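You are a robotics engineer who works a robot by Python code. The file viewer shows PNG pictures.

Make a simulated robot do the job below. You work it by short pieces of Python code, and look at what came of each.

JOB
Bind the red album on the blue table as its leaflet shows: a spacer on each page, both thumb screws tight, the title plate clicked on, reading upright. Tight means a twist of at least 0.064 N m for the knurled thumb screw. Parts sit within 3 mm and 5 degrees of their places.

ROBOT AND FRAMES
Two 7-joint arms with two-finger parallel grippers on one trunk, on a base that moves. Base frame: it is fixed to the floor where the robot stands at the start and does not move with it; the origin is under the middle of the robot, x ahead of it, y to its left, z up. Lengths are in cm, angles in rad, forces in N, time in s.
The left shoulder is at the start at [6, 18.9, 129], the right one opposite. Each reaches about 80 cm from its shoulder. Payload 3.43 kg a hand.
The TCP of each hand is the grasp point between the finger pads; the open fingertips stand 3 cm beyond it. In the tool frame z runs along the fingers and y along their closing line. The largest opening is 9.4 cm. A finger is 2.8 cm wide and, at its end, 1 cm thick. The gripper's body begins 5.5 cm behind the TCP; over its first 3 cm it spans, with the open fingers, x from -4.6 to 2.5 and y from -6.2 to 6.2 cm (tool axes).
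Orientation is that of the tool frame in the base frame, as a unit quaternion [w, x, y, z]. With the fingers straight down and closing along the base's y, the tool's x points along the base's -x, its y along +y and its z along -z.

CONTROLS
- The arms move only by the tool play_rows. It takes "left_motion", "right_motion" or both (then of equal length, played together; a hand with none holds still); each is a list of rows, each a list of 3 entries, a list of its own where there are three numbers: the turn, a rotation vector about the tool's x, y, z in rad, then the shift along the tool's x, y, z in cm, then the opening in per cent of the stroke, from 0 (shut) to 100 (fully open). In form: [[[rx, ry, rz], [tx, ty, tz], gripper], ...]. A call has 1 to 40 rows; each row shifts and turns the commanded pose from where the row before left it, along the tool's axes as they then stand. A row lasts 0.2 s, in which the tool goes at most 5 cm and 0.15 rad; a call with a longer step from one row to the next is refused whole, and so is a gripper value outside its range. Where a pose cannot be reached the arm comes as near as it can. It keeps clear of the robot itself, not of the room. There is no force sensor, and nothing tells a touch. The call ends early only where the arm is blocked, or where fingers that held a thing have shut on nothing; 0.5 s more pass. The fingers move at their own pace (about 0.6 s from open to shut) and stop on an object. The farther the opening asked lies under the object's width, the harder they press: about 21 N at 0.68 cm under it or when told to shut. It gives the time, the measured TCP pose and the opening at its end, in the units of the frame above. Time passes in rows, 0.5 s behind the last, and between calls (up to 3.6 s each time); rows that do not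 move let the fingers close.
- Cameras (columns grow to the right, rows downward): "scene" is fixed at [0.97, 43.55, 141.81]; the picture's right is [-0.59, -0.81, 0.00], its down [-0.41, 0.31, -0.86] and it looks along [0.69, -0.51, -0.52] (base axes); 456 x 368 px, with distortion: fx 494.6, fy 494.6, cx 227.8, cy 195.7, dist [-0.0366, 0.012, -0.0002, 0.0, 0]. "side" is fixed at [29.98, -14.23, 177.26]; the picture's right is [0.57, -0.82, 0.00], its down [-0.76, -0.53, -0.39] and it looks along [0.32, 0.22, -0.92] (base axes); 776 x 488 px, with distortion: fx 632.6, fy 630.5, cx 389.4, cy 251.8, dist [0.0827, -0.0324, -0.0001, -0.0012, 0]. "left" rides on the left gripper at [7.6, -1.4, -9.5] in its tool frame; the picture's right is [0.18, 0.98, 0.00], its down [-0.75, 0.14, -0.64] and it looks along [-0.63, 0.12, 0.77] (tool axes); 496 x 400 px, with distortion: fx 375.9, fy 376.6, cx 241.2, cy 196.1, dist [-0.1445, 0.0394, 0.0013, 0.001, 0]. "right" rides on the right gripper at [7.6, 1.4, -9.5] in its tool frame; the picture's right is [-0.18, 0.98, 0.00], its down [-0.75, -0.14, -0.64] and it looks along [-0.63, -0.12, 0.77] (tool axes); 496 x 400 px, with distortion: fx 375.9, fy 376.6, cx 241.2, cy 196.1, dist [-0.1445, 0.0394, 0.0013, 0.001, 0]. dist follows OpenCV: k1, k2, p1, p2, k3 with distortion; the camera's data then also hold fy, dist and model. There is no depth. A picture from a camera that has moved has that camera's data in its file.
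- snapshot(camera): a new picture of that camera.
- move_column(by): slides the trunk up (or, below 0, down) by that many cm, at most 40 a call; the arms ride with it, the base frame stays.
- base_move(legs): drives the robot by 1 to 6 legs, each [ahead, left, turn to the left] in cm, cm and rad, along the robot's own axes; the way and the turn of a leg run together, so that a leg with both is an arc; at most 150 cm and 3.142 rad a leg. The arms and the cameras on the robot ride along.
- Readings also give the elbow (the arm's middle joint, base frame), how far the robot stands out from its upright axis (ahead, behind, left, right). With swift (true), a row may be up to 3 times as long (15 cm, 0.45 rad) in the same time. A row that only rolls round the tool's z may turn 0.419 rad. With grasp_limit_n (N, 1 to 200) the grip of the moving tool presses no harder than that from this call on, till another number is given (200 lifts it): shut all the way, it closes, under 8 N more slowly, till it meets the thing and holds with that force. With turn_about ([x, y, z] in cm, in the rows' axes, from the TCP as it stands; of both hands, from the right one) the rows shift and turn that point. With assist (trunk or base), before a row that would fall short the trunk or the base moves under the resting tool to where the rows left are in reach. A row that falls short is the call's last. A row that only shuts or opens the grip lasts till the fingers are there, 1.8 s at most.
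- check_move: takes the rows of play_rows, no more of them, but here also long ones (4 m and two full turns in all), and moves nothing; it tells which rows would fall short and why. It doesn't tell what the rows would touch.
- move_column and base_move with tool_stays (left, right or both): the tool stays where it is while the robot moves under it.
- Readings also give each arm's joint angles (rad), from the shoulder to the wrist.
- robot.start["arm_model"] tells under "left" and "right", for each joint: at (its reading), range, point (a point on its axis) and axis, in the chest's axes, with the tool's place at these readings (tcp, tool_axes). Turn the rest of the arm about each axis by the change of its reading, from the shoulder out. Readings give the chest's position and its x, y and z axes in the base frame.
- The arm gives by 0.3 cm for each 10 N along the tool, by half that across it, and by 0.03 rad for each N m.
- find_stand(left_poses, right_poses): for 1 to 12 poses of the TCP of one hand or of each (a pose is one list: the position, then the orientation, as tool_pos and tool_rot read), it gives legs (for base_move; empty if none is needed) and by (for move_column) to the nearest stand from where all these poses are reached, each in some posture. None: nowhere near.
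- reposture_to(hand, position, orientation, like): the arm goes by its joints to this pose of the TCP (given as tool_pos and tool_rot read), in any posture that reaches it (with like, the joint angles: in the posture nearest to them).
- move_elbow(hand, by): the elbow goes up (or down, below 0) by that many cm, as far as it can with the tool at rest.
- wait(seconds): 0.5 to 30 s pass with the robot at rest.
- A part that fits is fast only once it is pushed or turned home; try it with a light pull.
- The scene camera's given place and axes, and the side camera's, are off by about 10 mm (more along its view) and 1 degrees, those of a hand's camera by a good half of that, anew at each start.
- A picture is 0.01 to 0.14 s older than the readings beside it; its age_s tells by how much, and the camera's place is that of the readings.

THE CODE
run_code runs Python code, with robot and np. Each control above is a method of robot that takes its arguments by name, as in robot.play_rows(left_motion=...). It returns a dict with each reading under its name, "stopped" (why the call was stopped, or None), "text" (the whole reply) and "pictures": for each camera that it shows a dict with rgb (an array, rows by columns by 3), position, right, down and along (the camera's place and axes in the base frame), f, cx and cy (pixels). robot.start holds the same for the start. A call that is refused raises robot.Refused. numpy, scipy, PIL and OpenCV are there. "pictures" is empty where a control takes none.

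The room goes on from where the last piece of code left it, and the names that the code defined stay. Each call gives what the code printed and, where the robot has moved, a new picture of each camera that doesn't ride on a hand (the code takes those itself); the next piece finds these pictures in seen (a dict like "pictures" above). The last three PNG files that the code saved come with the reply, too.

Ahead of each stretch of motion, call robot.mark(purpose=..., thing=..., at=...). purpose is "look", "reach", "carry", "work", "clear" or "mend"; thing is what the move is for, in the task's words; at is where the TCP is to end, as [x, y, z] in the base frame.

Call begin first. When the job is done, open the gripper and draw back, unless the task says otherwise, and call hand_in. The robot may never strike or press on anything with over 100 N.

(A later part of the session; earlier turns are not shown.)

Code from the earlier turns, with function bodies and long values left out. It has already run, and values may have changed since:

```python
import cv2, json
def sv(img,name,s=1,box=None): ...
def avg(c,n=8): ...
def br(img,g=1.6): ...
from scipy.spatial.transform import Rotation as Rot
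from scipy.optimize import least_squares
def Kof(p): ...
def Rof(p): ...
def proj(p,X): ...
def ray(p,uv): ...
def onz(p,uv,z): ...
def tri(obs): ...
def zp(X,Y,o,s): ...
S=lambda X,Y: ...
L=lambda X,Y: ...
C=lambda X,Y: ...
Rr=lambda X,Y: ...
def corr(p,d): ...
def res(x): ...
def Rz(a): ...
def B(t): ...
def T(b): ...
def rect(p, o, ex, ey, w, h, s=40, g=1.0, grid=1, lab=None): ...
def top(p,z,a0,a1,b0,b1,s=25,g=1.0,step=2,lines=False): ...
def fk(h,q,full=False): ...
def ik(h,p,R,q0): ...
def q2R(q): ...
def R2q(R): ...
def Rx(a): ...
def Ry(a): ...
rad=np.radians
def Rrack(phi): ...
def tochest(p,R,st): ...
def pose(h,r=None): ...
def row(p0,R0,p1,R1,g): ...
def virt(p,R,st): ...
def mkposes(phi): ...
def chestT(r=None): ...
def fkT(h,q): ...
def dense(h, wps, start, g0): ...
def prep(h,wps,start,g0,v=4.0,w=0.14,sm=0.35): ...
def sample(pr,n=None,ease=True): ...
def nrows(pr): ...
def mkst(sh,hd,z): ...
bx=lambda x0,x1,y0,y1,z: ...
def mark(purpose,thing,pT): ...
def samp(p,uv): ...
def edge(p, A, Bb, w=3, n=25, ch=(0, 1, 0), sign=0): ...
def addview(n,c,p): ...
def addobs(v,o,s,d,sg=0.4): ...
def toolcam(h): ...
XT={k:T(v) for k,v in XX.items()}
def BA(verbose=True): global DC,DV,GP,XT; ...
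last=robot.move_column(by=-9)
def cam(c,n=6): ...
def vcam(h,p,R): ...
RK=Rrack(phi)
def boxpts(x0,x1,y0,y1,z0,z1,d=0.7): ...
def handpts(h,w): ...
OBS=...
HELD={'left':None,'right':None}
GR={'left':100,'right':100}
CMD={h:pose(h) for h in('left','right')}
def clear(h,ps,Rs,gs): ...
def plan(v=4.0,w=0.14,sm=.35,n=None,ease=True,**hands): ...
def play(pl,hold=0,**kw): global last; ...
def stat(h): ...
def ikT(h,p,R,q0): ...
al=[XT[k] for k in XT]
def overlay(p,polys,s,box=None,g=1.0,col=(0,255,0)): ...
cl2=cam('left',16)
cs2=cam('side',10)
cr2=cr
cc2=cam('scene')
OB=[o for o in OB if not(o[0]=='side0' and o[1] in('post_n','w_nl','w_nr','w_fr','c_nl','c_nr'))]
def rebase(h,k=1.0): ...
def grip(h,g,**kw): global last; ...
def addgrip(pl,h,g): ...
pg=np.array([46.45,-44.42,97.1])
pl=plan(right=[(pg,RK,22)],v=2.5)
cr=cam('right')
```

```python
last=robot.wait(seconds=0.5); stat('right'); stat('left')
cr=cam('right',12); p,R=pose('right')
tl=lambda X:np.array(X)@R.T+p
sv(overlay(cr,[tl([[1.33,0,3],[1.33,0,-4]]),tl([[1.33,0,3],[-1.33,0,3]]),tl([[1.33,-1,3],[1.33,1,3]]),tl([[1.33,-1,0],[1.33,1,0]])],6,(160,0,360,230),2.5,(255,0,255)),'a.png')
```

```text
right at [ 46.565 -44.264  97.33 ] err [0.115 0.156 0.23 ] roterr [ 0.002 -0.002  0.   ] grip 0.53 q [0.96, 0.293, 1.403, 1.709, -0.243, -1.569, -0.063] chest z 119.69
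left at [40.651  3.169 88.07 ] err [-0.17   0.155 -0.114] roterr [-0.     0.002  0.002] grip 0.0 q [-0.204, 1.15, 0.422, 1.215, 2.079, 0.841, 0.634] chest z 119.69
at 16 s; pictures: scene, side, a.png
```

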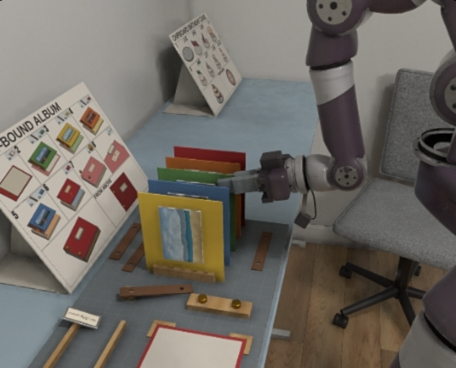

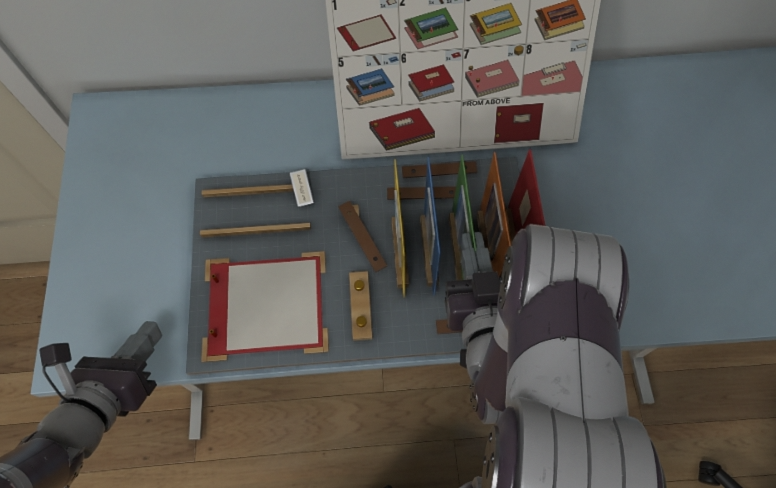

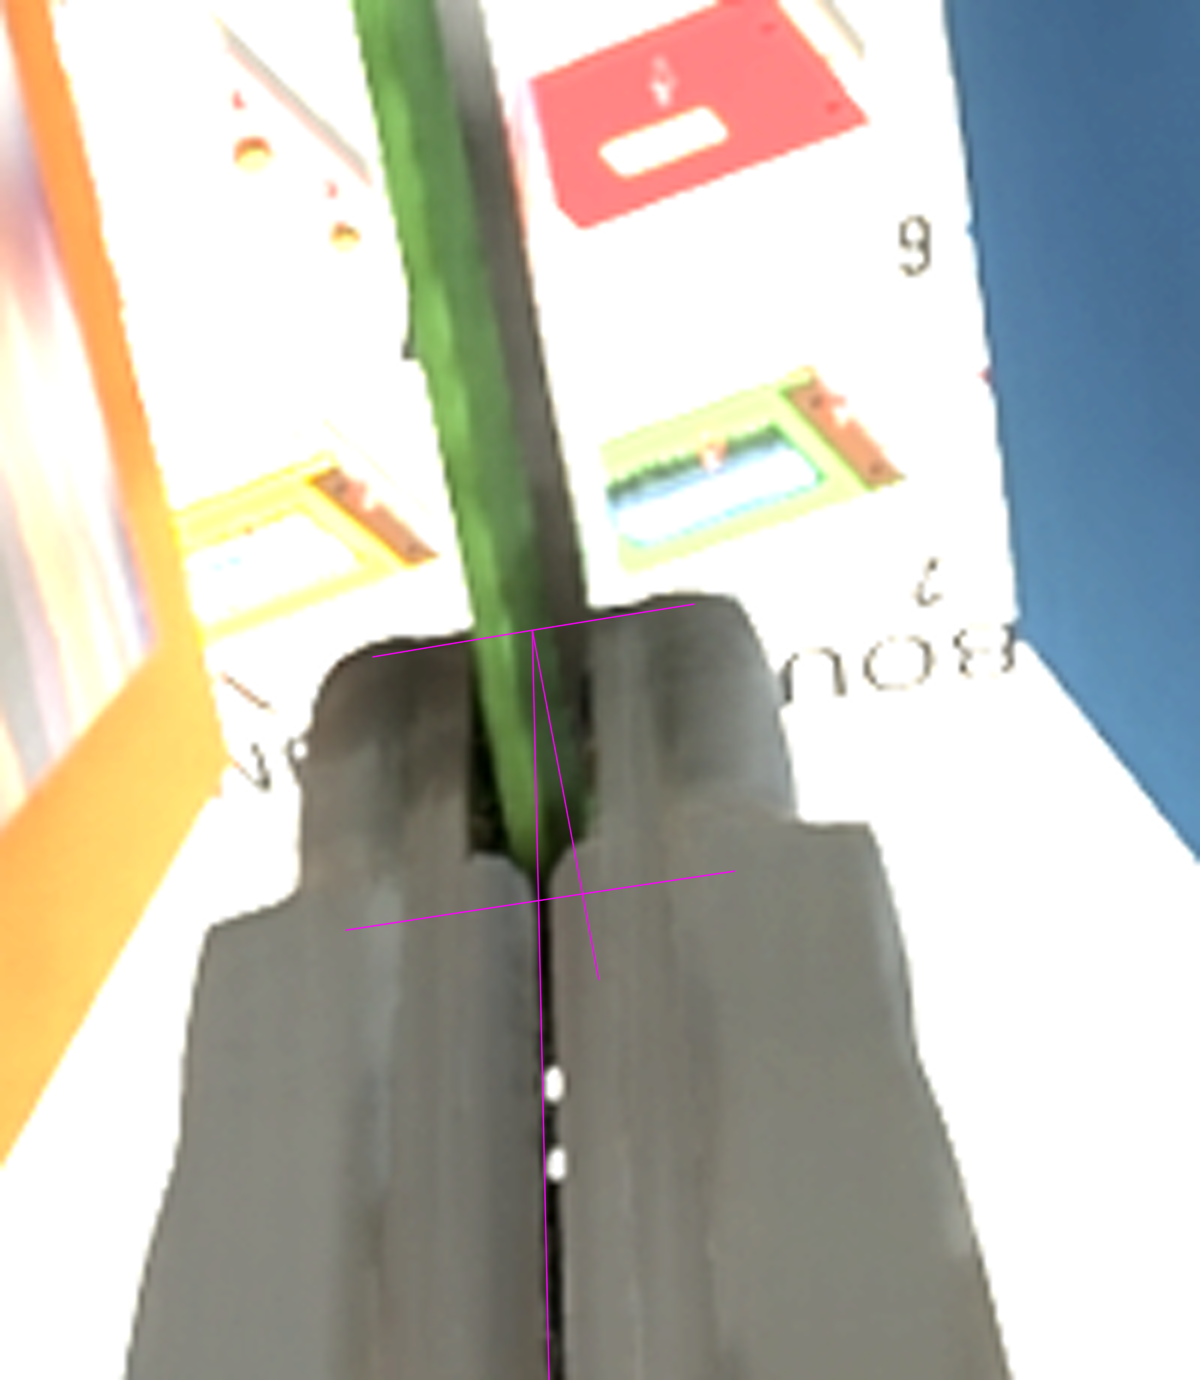

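```python
rebase('right',.6)
pg=np.array([45.55,-44.38,97.45])
mark('mend','green page',pg)
pl=plan(right=[(pg,RK,14)],v=2.5,n=1)
pl['right'][0].insert(0,[[0,0,0],[0,0,0],14])
play(addgrip(pl,'right',0))
cr=cam('right',12); p,R=pose('right')
sv(overlay(cr,[tl([[1.33,0,3],[1.33,0,-4]]),tl([[1.33,0,3],[-1.33,0,3]]),tl([[1.33,-1,3],[1.33,1,3]]),tl([[1.33,-1,0],[1.33,1,0]])],5,(160,0,360,230),2.0,(255,0,255)),'a.png')
```

```text
right 1 rows; near: {('b', 'fing'): (2.36, 1), ('g', 'fing'): (0.18, 1), ('o', 'fing'): (2.2, 1)}
every row is in reach
right at [ 45.616 -44.366  97.33 ] err [ 0.066  0.014 -0.12 ] roterr [-0.003 -0.    -0.002] grip 0.08 q [0.977, 0.274, 1.415, 1.738, -0.255, -1.588, -0.077] chest z 119.69
at 18 s; pictures: scene, side, a.png
```

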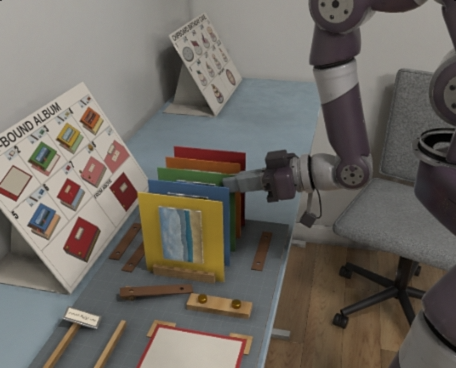

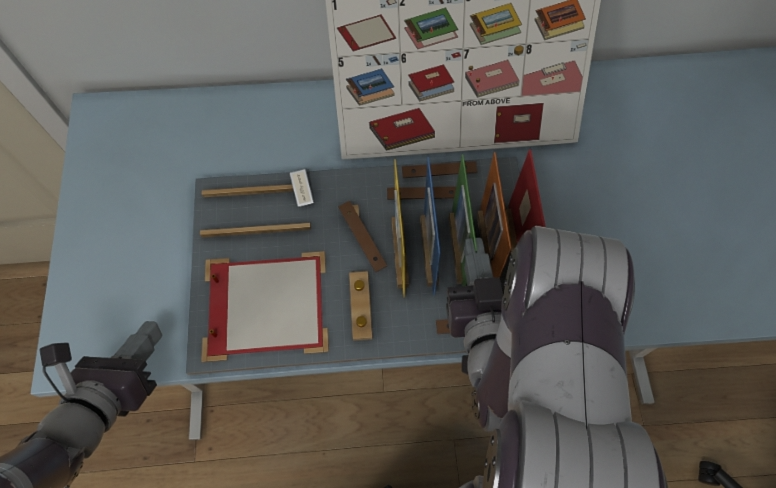

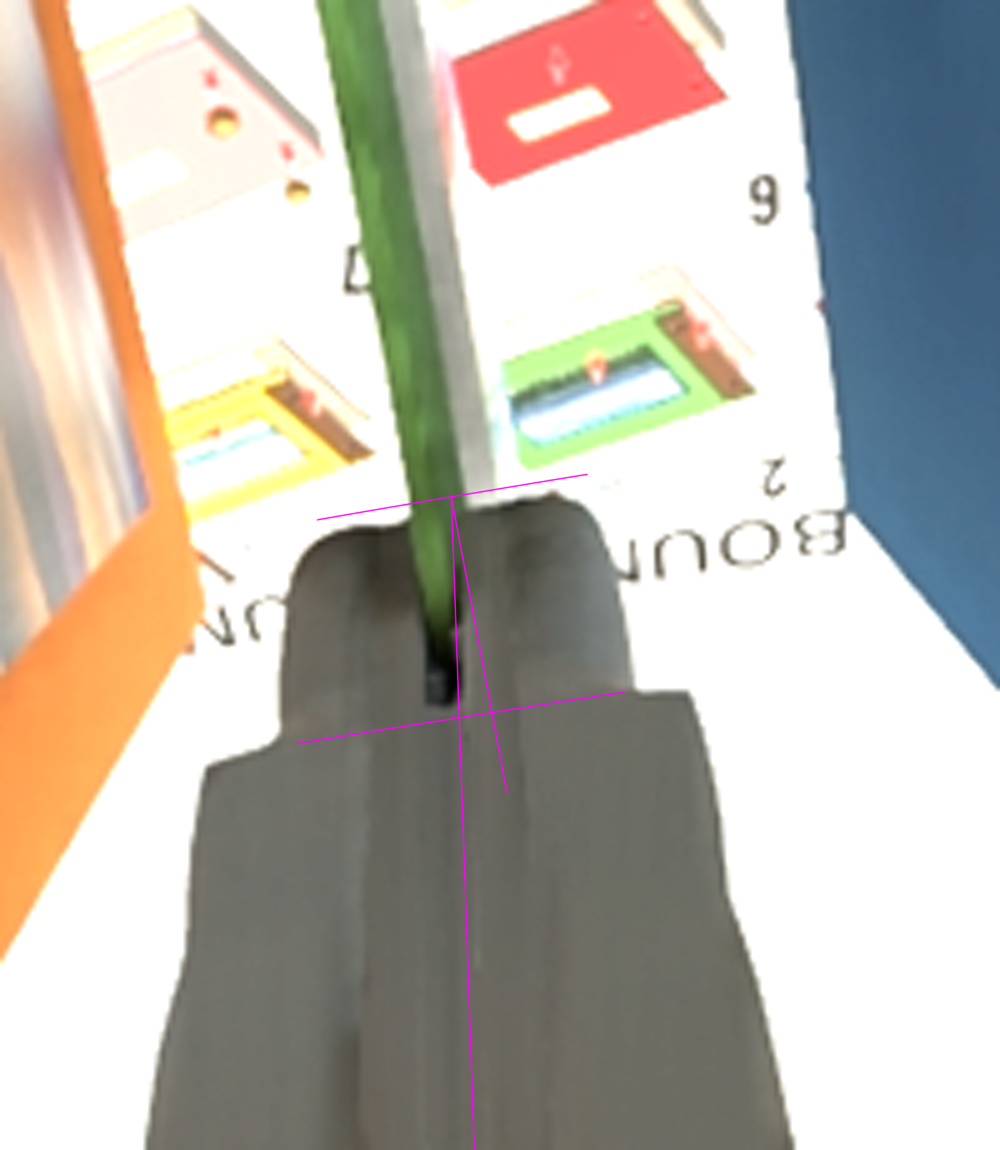

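```python
PM=(XT['post_n']+XT['post_f'])/2; ZP=PM[2]
def takepage(c,b,th=.2):
    # page frame: x along the spine (away), y towards the spine, z out of the face; origin between the holes on the top face
    global PGo,PGR
    p,R=CMD['right']; o=np.array([54.18,p[1]+th/2,82.23]); Rp=Rx(-np.pi/2)
    PGo=R.T@(o-p); PGR=R.T@Rp
    HELD['right']=boxpts(-7.55,7.55,-16.5,1.15,-th,0,1.0)@PGR.T+PGo; OBS.pop(c,None)
def toolfor(o,Rp):
    R=Rp@PGR.T; return np.array(o)-R@PGo,R
takepage('g',-44.4)
tilt=rad(5)
ph,Rh=toolfor([PM[0],PM[1],ZP+1.3],Rx(-tilt)); print(ph)
b=pg[1]
pl=plan(right=[(pg+[0,0,4],RK,0),([50,b,116.5],RK,0),([48,b+5,116],Rx(rad(30))@RK,0),([44,-28,103],Rx(rad(75))@RK,0),(ph+[0,0,4],Rh,0),(ph,Rh,0)],sm=.5)
print(pl['right'][1])
```

```text
[ 38.716 -20.432  86.248]
right 20 rows; near: {('table', 'held'): (1.03, 1), ('racks', 'held'): (-1.32, 1), ('b', 'held'): (1.46, 7), ('y', 'held'): (2.01, 8), ('posts', 'held'): (1.06, 20), ('table', 'body'): (2.28, 20)}
every row is in reach
[[ 45.55  -44.38   97.45 ]
 [ 45.598 -44.38   99.449]
 [ 46.174 -44.38  103.398]
 [ 47.264 -44.38  107.245]
 [ 48.397 -44.38  111.079]
 [ 49.495 -44.278 114.92 ]
 [ 49.463 -43.051 116.35 ]
 [ 48.934 -41.715 116.233]
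 [ 48.397 -40.368 116.067]
 [ 47.802 -38.799 115.199]
 [ 47.107 -36.839 113.096]
 [ 46.394 -34.812 110.781]
 [ 45.682 -32.784 108.465]
 [ 44.968 -30.755 106.147]
 [ 44.162 -28.622 103.622]
 [ 42.945 -26.502 100.462]
 [ 41.607 -24.573  97.225]
 [ 40.267 -22.654  93.984]
 [ 39.083 -20.959  90.573]
 [ 38.747 -20.476  87.646]
 [ 38.716 -20.432  86.248]]
at 18 s; pictures: scene, side
```

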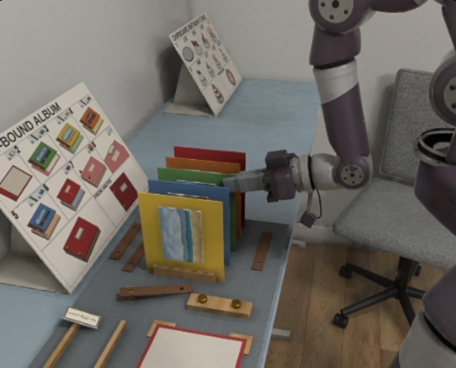

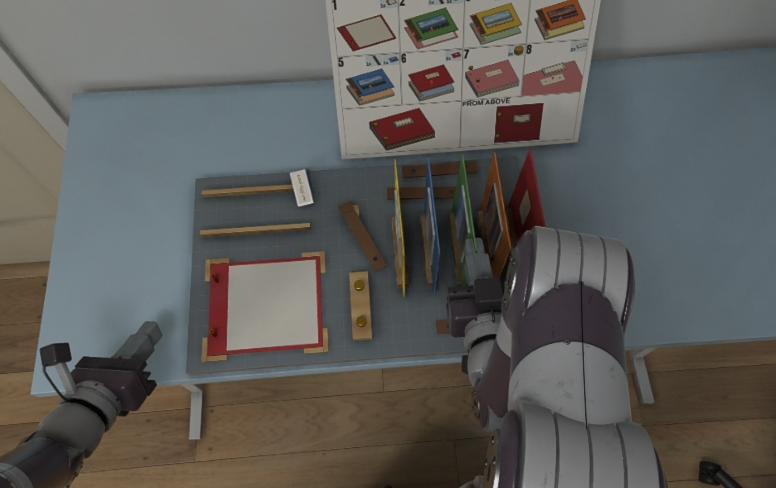

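```python
ph,Rh=toolfor([PM[0],PM[1],ZP+2.0],Rx(-tilt))
mark('carry','green page',ph)
pl=plan(right=[(pg+[0,0,4],RK,0),([50,b,117.5],RK,0)],v=3.2); play(pl)
def pagepoly(h='right',meas=False):
    p,R=pose(h) if meas else CMD[h]; o=p+R@PGo; Rp=R@PGR; an=np.linspace(0,2*np.pi,13)
    f=lambda X:np.array(X)@Rp.T+o
    return [f([[-7.55,1.15,0],[7.55,1.15,0],[7.55,-16.5,0],[-7.55,-16.5,0],[-7.55,1.15,0]])]+[f(np.c_[x+.4*np.cos(an),.4*np.sin(an),0*an]) for x in(-4.5,4.5)]
cc=cam('scene'); sv(overlay(cc,pagepoly(),5,(100,0,330,200),1.3,(255,0,255)),'a.png')
```

```text
right 8 rows; near: {('table', 'held'): (0.81, 1), ('racks', 'held'): (-1.54, 1)}
every row is in reach
right at [ 50.016 -44.311 117.42 ] err [ 0.016  0.069 -0.08 ] roterr [ 0.002 -0.002 -0.003] grip 0.09 q [0.916, -0.284, 0.824, 2.238, -0.246, -0.956, 0.093] chest z 119.69
at 20 s; pictures: scene, side, a.png
```

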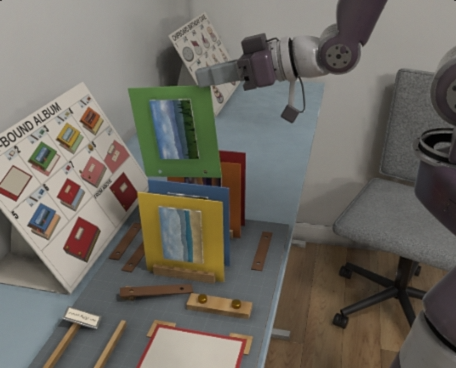

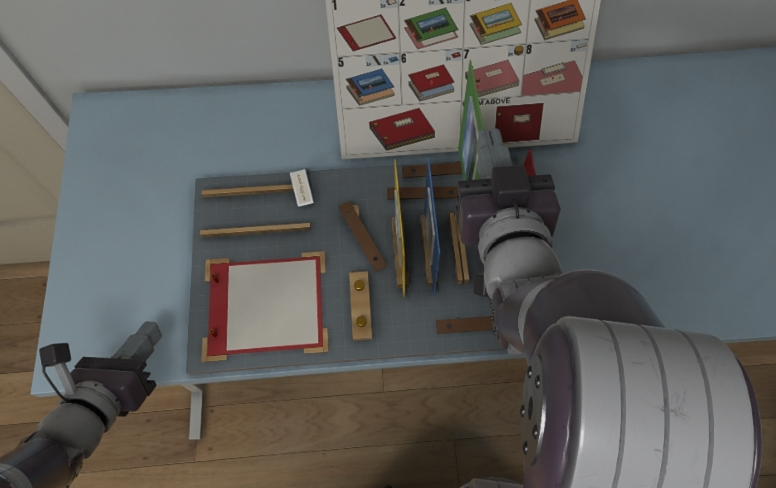

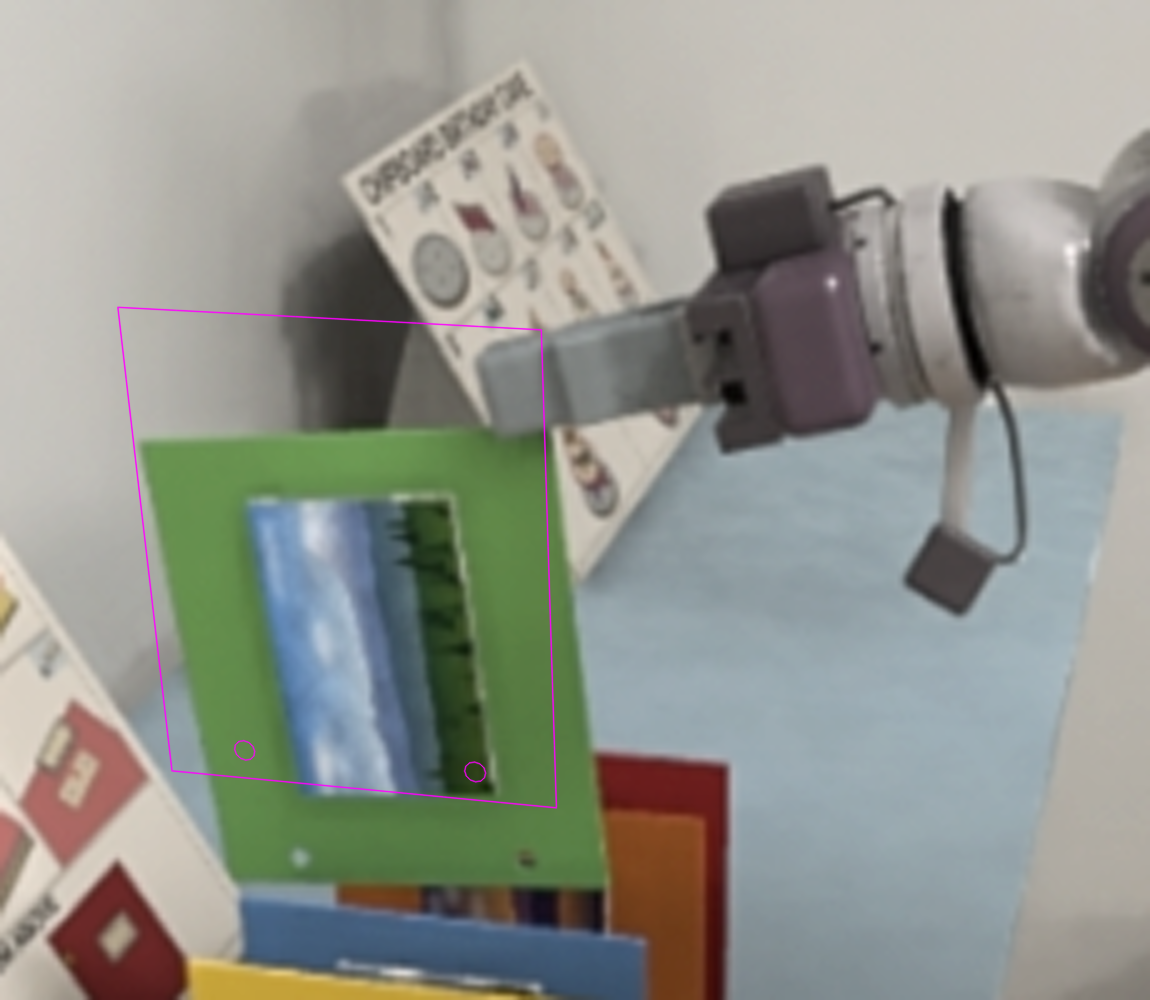

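```python
cc=cam('scene'); cr=cam('right'); cs=cam('side')
sv(overlay(cc,[],5,(100,30,280,290),1.3),'a.png'); sv(overlay(cr,[],2.5,None,1.3),'b.png'); sv(overlay(cs,[],5,(380,50,580,300),1.6),'c.png')
```

```text
at 20 s; pictures: a.png, b.png, c.png
```

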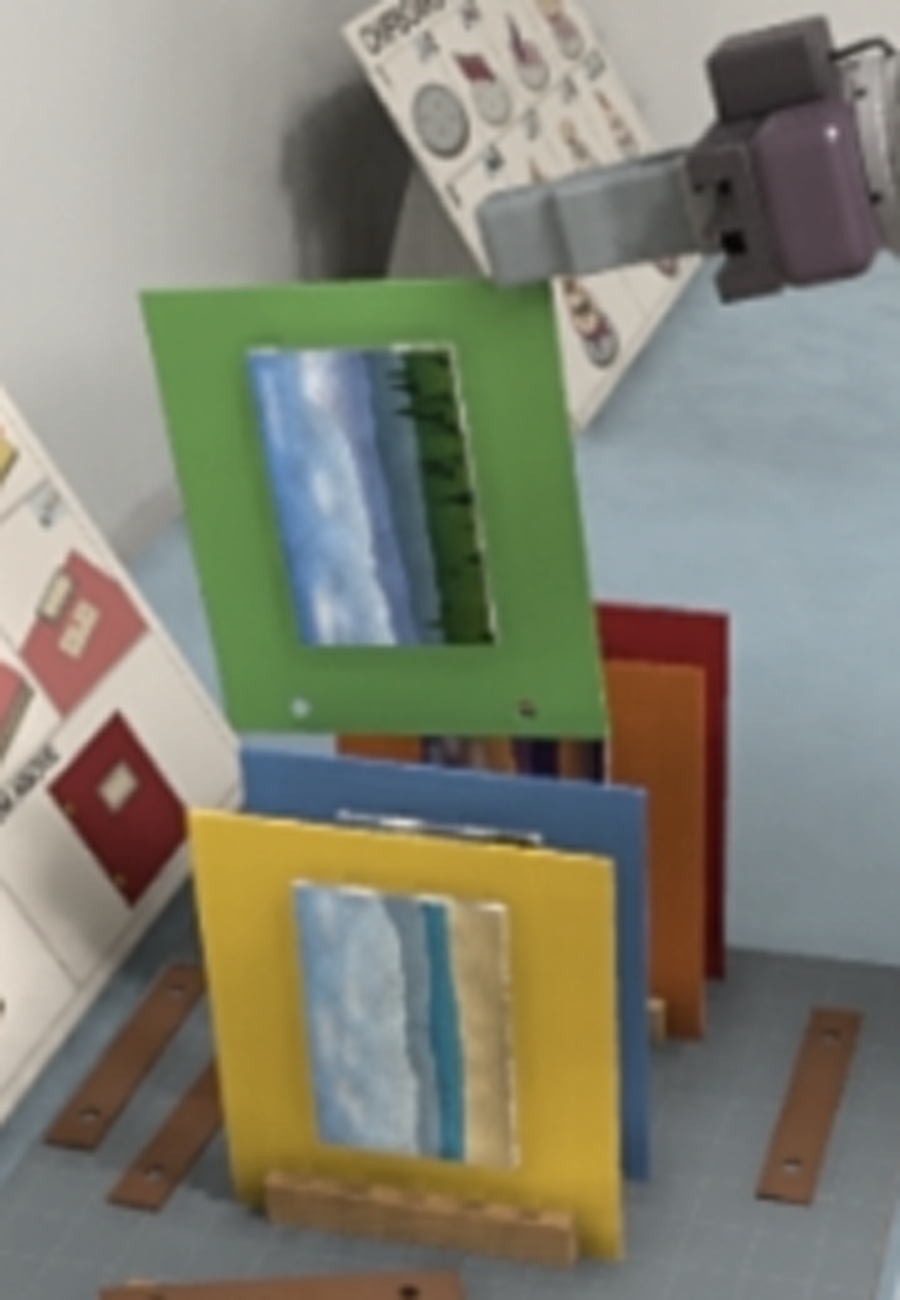

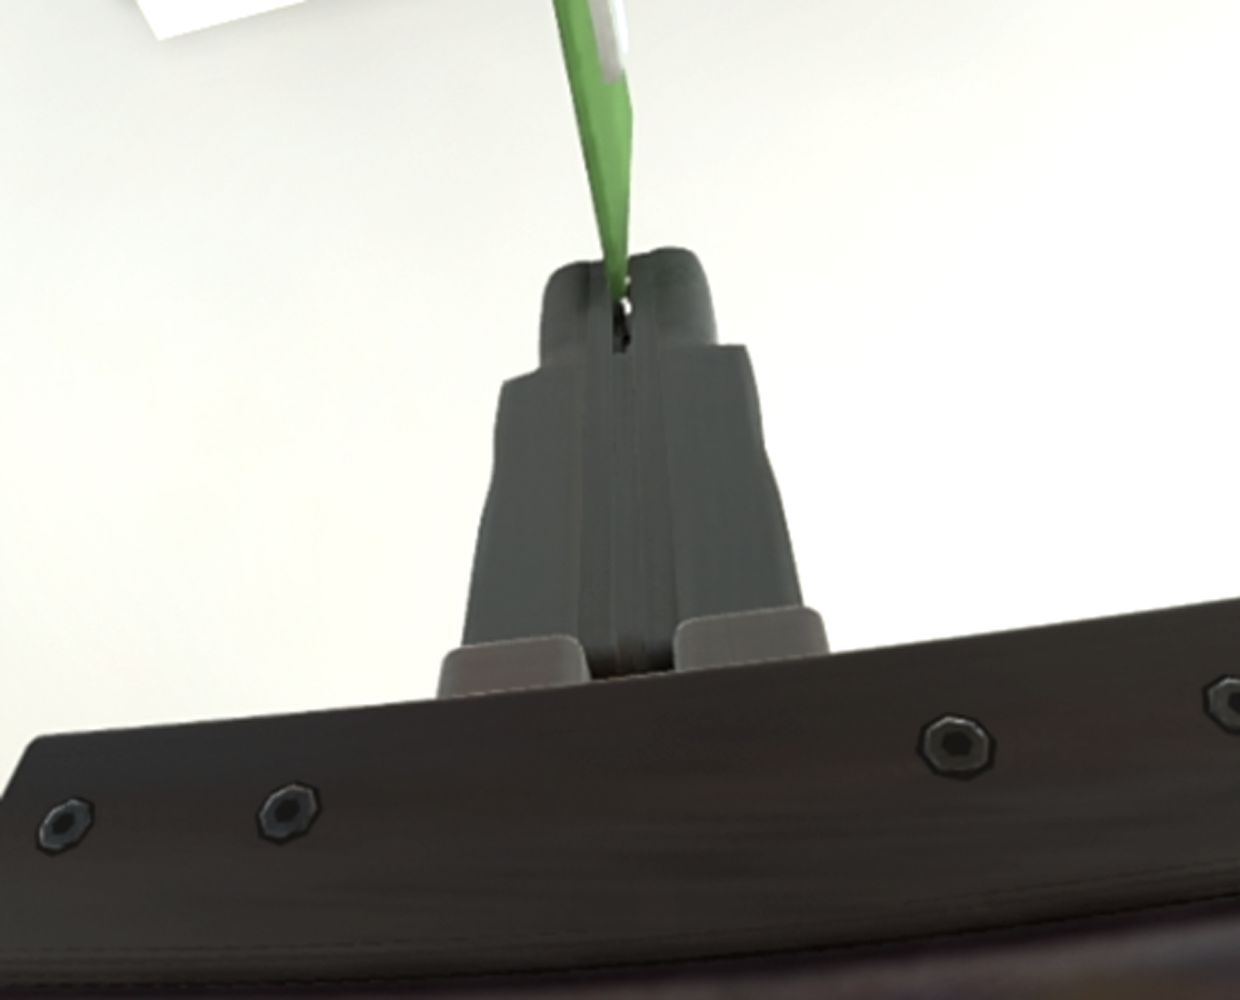

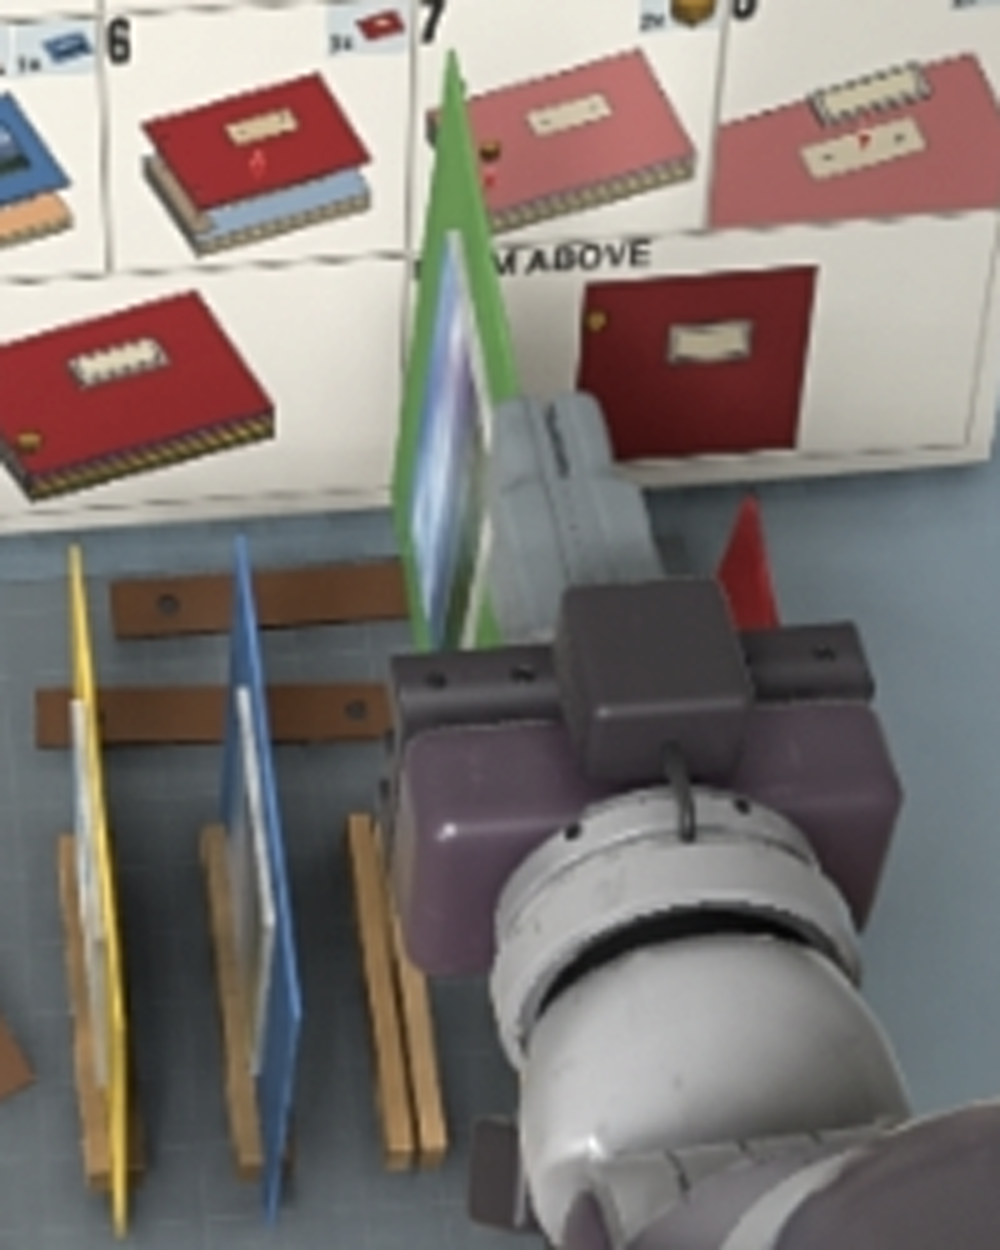

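```python
print(pl['right'][0])
ob=[(cc,zp(139,291,(100,30),5),[7.55,-16.5,0]),(cc,zp(232,729,(100,30),5),[7.55,1.15,0]),(cc,zp(608,738,(100,30),5),[-7.55,1.15,0]),(cc,zp(301,707,(100,30),5),[4.5,0,-.1]),(cc,zp(527,709,(100,30),5),[-4.5,0,-.1]),
(cs,zp(452,48,(380,50),5),[7.55,-16.5,-.1]),(cs,zp(391,492,(380,50),5),[7.55,1.15,0]),(cr,zp(633,112,(0,0),2.5),[7.55,-16.5,0]),(cr,zp(618,298,(0,0),2.5),[-7.55,-16.5,-.1])]
def f(x): 
    Rp=Rot.from_rotvec(x[3:]).as_matrix()@Rx(-np.pi/2)
    return np.concatenate([proj(c,B(Rp@np.array(X)+x[:3]))[0]-uv for c,uv,X in ob])
s=least_squares(f,[56,-44.4,98,0,0,0]); print(s.x,s.fun.round(1)); Rp=Rot.from_rotvec(s.x[3:]).as_matrix()@Rx(-np.pi/2); og=s.x[:3]
for X in ([7.55,1.15,-.1],[-7.55,1.15,-.1],[7.55,-16.5,-.1],[-7.55,-16.5,-.1]): print(Rp@X+og)
im=top(cs,83.3,46,63,-47,-33,60,2.0,1,False); sv(im,'a.png')
for a in (49.5,52,55,59):
    bs=np.arange(-45.8,-43.2,.1); v=samp(cs,proj(cs,B(np.array([[a+da,b_,83.3] for b_ in bs for da in np.linspace(-1,1,11)]))).reshape(len(bs),11,2))[...,0].mean(1); print(a,v.round())
print(bs)
for k in [(622,812),(990,855)]: print(T(onz(cc2,zp(*k,(50,130),6),83.3)))
for k in [(626,868),(986,920)]: print(T(onz(cc2,zp(*k,(50,130),6),81.1)))
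```

```text
[[[-4.868908692184709e-22, 0.0, 3.698303322314524e-21], [-1.5102196497190066, -7.105442210346298e-15, -0.40292694243604105], 0.0], [[-7.066853138906012e-22, 0.0, 5.367807879386999e-21], [-3.0664112083065627, -1.8234742788406825e-20, -0.577240459983149], 0.0], [[-5.724270412662854e-23, 0.0, 4.3480150529334785e-22], [-3.1254206027006974, -1.3607705152484466e-21, -0.0218262171318895], 0.0], [[-2.455798776015355e-26, 0.0, 1.8653643652944105e-25], [-3.1259772363454763, -5.824439316077637e-25, 0.027067475509953032], 0.0], [[0.0, 0.0, 0.0], [-3.125977055074296, 0.0, 0.027088457007071534], 0.0], [[0.0, 0.0, 0.0], [-3.1259770550742823, 0.0, 0.027088457007075215], 0.0], [[0.0, 0.0, 0.0], [-2.3444827913057154, 0.0, 0.020316342755320065], 0.0], [[0.0, 0.0, 0.0], [-1.0940919692759987, 7.105427357601002e-15, 0.009480959952476314], 0.0]]
[ 56.804 -44.338  98.334  -0.012   0.098   0.001] [-0.2  0.3  0.1  0.9  0.1  0.1  0.1 -0.1 -0.1 -0.  -0.2 -0.2  0.3  0.1 -0.1  0.5 -0.  -0.1]
[ 64.205 -44.451  96.454]
[ 49.178 -44.453  97.929]
[ 65.929 -44.233 114.018]
[ 50.901 -44.235 115.493]
49.5 [ 35.  34.  37.  48.  73.  96. 104. 105. 105. 105. 103.  91.  63.  51.  61.  82.  94.  96.  96.  95.  94.  87.  75.  63.  54.  46.]
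52 [36. 36. 41. 53. 73. 88. 96. 98. 98. 98. 93. 78. 56. 49. 62. 80. 89. 89. 89. 89. 87. 76. 55. 41. 35. 35.]
55 [57. 57. 58. 60. 65. 68. 71. 75. 80. 87. 91. 79. 62. 59. 65. 78. 85. 87. 87. 87. 86. 76. 57. 41. 33. 30.]
59 [65. 69. 71. 71. 71. 69. 65. 58. 55. 54. 54. 60. 67. 67. 68. 76. 79. 80. 81. 81. 79. 65. 46. 37. 33. 32.]
[-45.8 -45.7 -45.6 -45.5 -45.4 -45.3 -45.2 -45.1 -45.  -44.9 -44.8 -44.7 -44.6 -44.5 -44.4 -44.3 -44.2 -44.1 -44.  -43.9 -43.8 -43.7 -43.6 -43.5 -43.4 -43.3]
[ 60.227 -33.988  83.3  ]
[ 48.393 -34.466  83.3  ]
[ 60.271 -33.901  81.1  ]
[ 48.453 -33.977  81.1  ]
at 20 s; pictures: a.png
```

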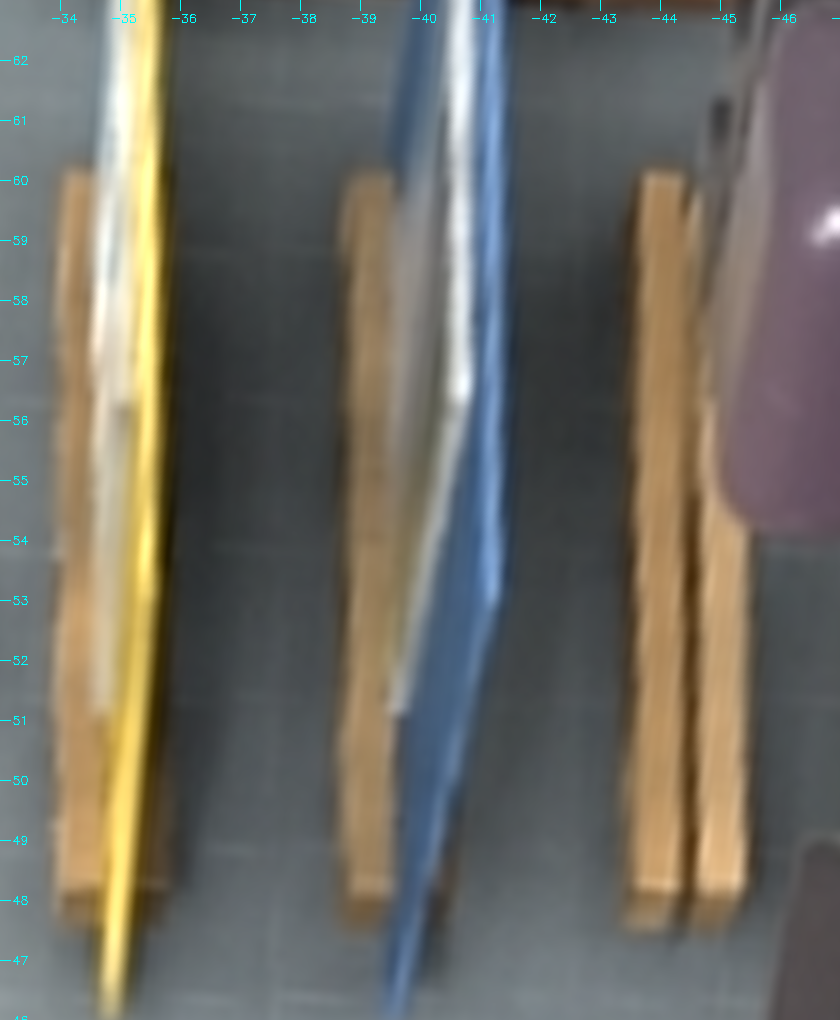

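```python
p,R=CMD['right']; PGo=R.T@(og-p); PGR=R.T@Rp
HELD['right']=boxpts(-7.55,7.55,-16.5,1.15,-.2,0,1.0)@PGR.T+PGo
p1,R1=toolfor([56.2,-43.92,83.3+1.15+0.8],Rx(-np.pi/2)); print(p1)
mark('mend','green page',p1-[0,0,1.3])
def join(*pls):
    return {h:(sum([q[h][0] for q in pls],[]),np.vstack([q[h][1] for q in pls]),np.vstack([q[h][2] for q in pls])) for h in pls[0]}
def chain(h,segs):
    c0,g0=CMD[h],GR[h]; pls=[]
    for wps,kw in segs:
        kw=dict(kw); pr=prep(h,wps,CMD[h],GR[h],kw.get('v',4),kw.get('w',.14),kw.get('sm',.4)); rows,p,R=sample(pr,kw.get('n'),kw.get('ease',True))
        pls.append({h:(rows,p if not pls else p[1:],R if not pls else R[1:])}); CMD[h]=(p[-1],R[-1]); GR[h]=rows[-1][2]
    CMD[h],GR[h]=c0,g0; pl=join(*pls); rows,p,R=pl[h]
    print(h,len(rows),'rows; near:',clear(h,p,R,[r[2] for r in rows]))
    if len(rows)<=40:
        t=robot.check_move(**{h+'_motion':rows})['text']; print(t); global OK; OK=t.startswith('every')
    else: OK=False
    return pl
pl=chain('right',[([(p1,R1,0)],dict(v=1.8)),([(p1-[0,0,1.3],R1,0)],dict(n=4,ease=False))])
assert OK; play(pl)
cc=cam('scene'); cr=cam('right')
sv(overlay(cc,pagepoly(),7,(120,110,280,260),1.3,(255,0,255)),'a.png'); sv(overlay(cr,[],5,(160,0,360,200),1.5),'b.png')
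```

```text
[ 47.557 -44.189 103.658]
right 14 rows; near: {('racks', 'held'): (-0.6, 14), ('table', 'held'): (1.75, 14)}
every row is in reach
right at [ 47.314 -44.218 102.59 ] err [-0.244 -0.029  0.232] roterr [ 0.001 -0.008  0.002] grip 0.09 q [0.953, 0.211, 1.314, 1.841, -0.243, -1.632, -0.038] chest z 120.02
at 23 s; pictures: scene, side, a.png, b.png
```

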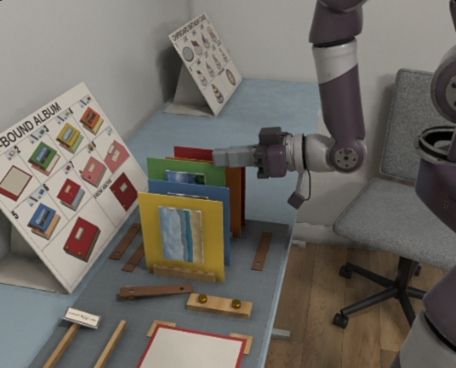

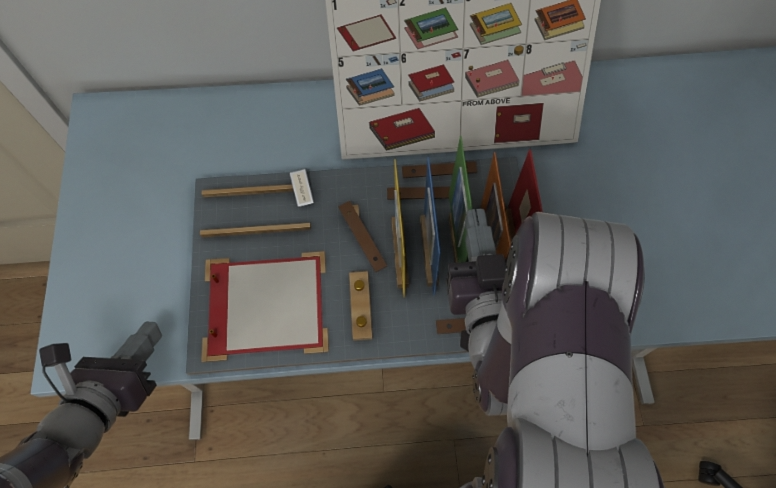

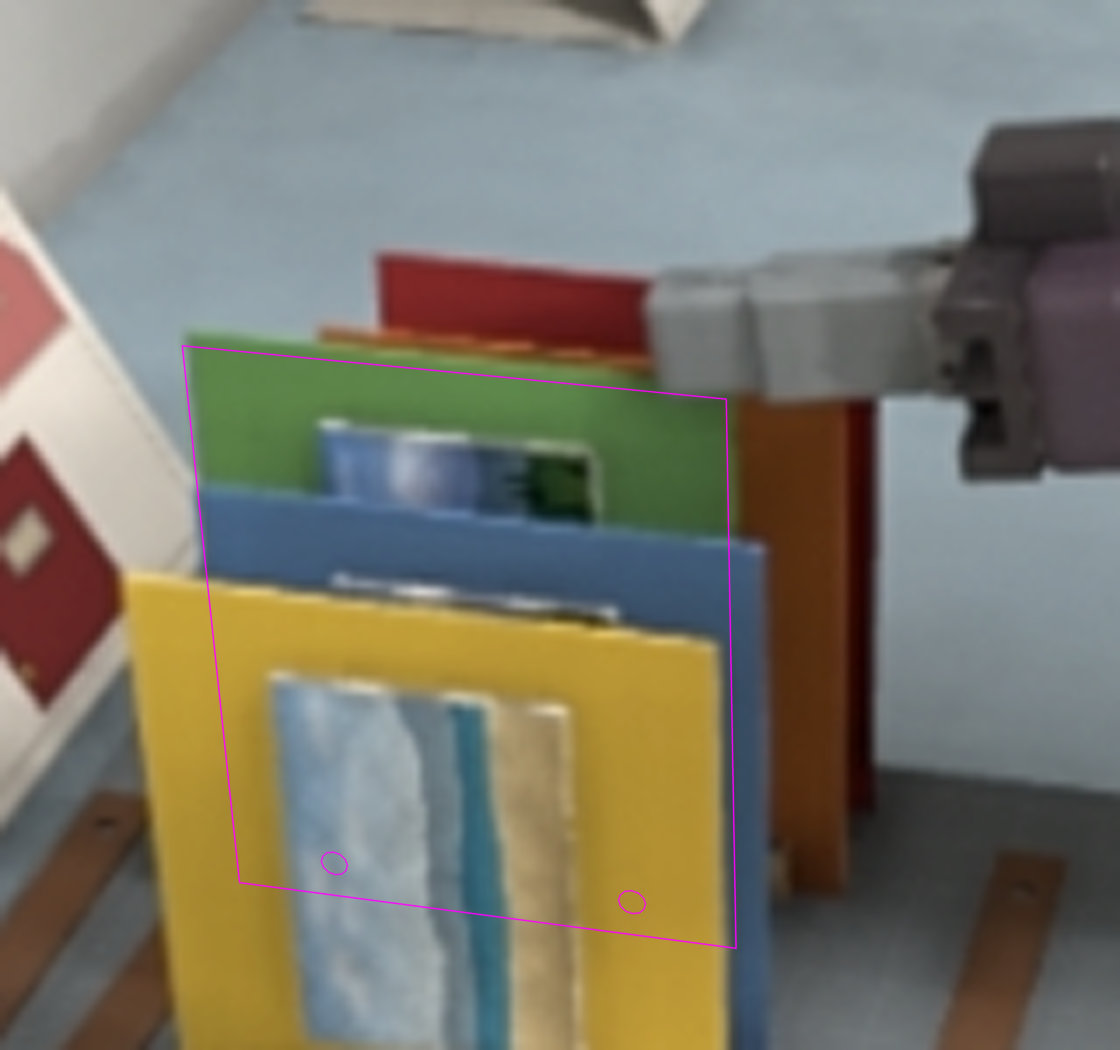

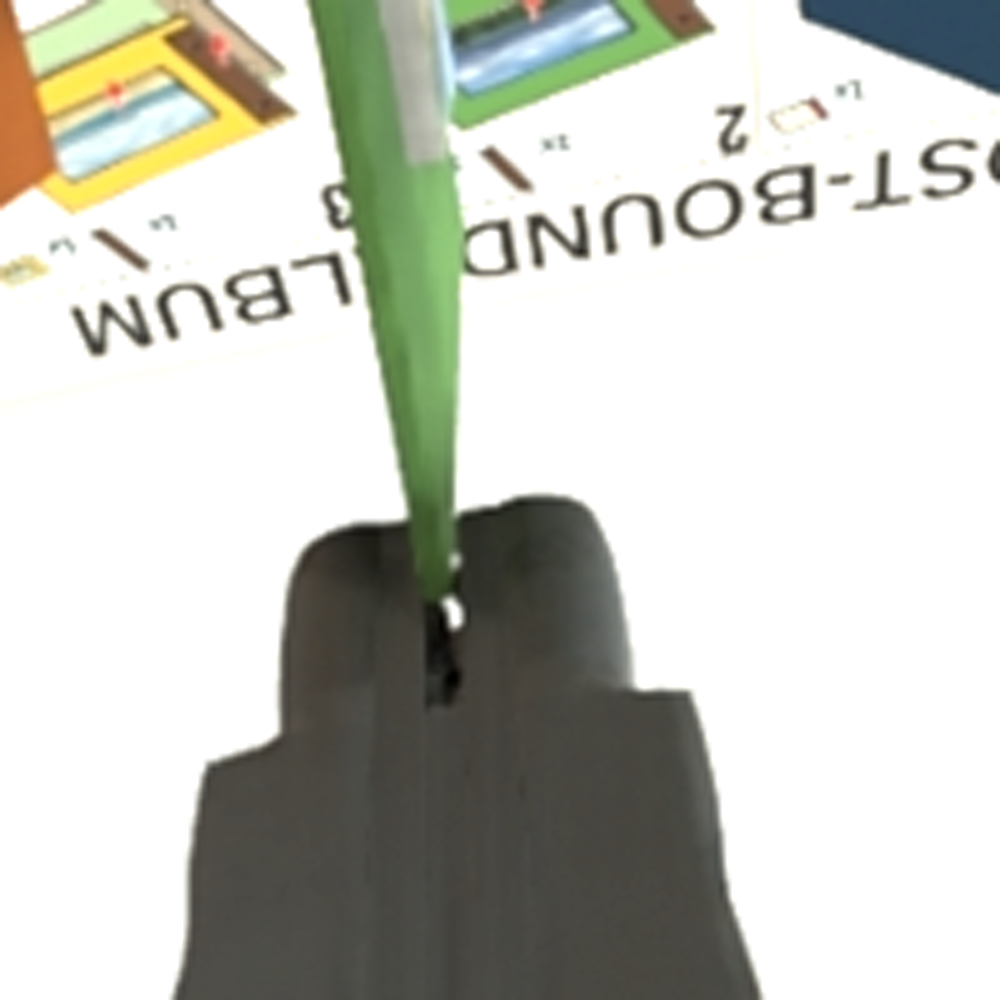

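```python
p0,R0=CMD['right']; pg=np.array([47.35,-44.15,99.4])
mark('mend','green page',pg)
pl=chain('right',[([(p0-[0,0,.15],R0,12)],dict(n=1)),([(p0-[0.1,0,.55],R0,12)],dict(n=2,ease=False)),([(pg,RK,12)],dict(n=3))])
assert OK; play(addgrip(pl,'right',0))
cc=cam('scene'); cr=cam('right'); cs=cam('side')
sv(overlay(cc,[],7,(120,110,280,260),1.3,(255,0,255)),'a.png'); sv(overlay(cr,[],5,(160,0,360,200),1.5),'b.png'); sv(overlay(cs,[],6,(400,120,560,300),1.6),'c.png')
```

```text
right 6 rows; near: {('table', 'held'): (-2.51, 6), ('racks', 'held'): (-1.7, 5), ('b', 'fing'): (2.24, 6), ('o', 'fing'): (2.48, 5)}
every row is in reach
right at [ 47.229 -44.148  99.37 ] err [-0.121  0.002 -0.03 ] roterr [ 0.003 -0.005 -0.001] grip 0.1 q [0.942, 0.272, 1.309, 1.806, -0.227, -1.553, -0.052] chest z 119.98
at 25 s; pictures: scene, side, a.png, b.png, c.png
```

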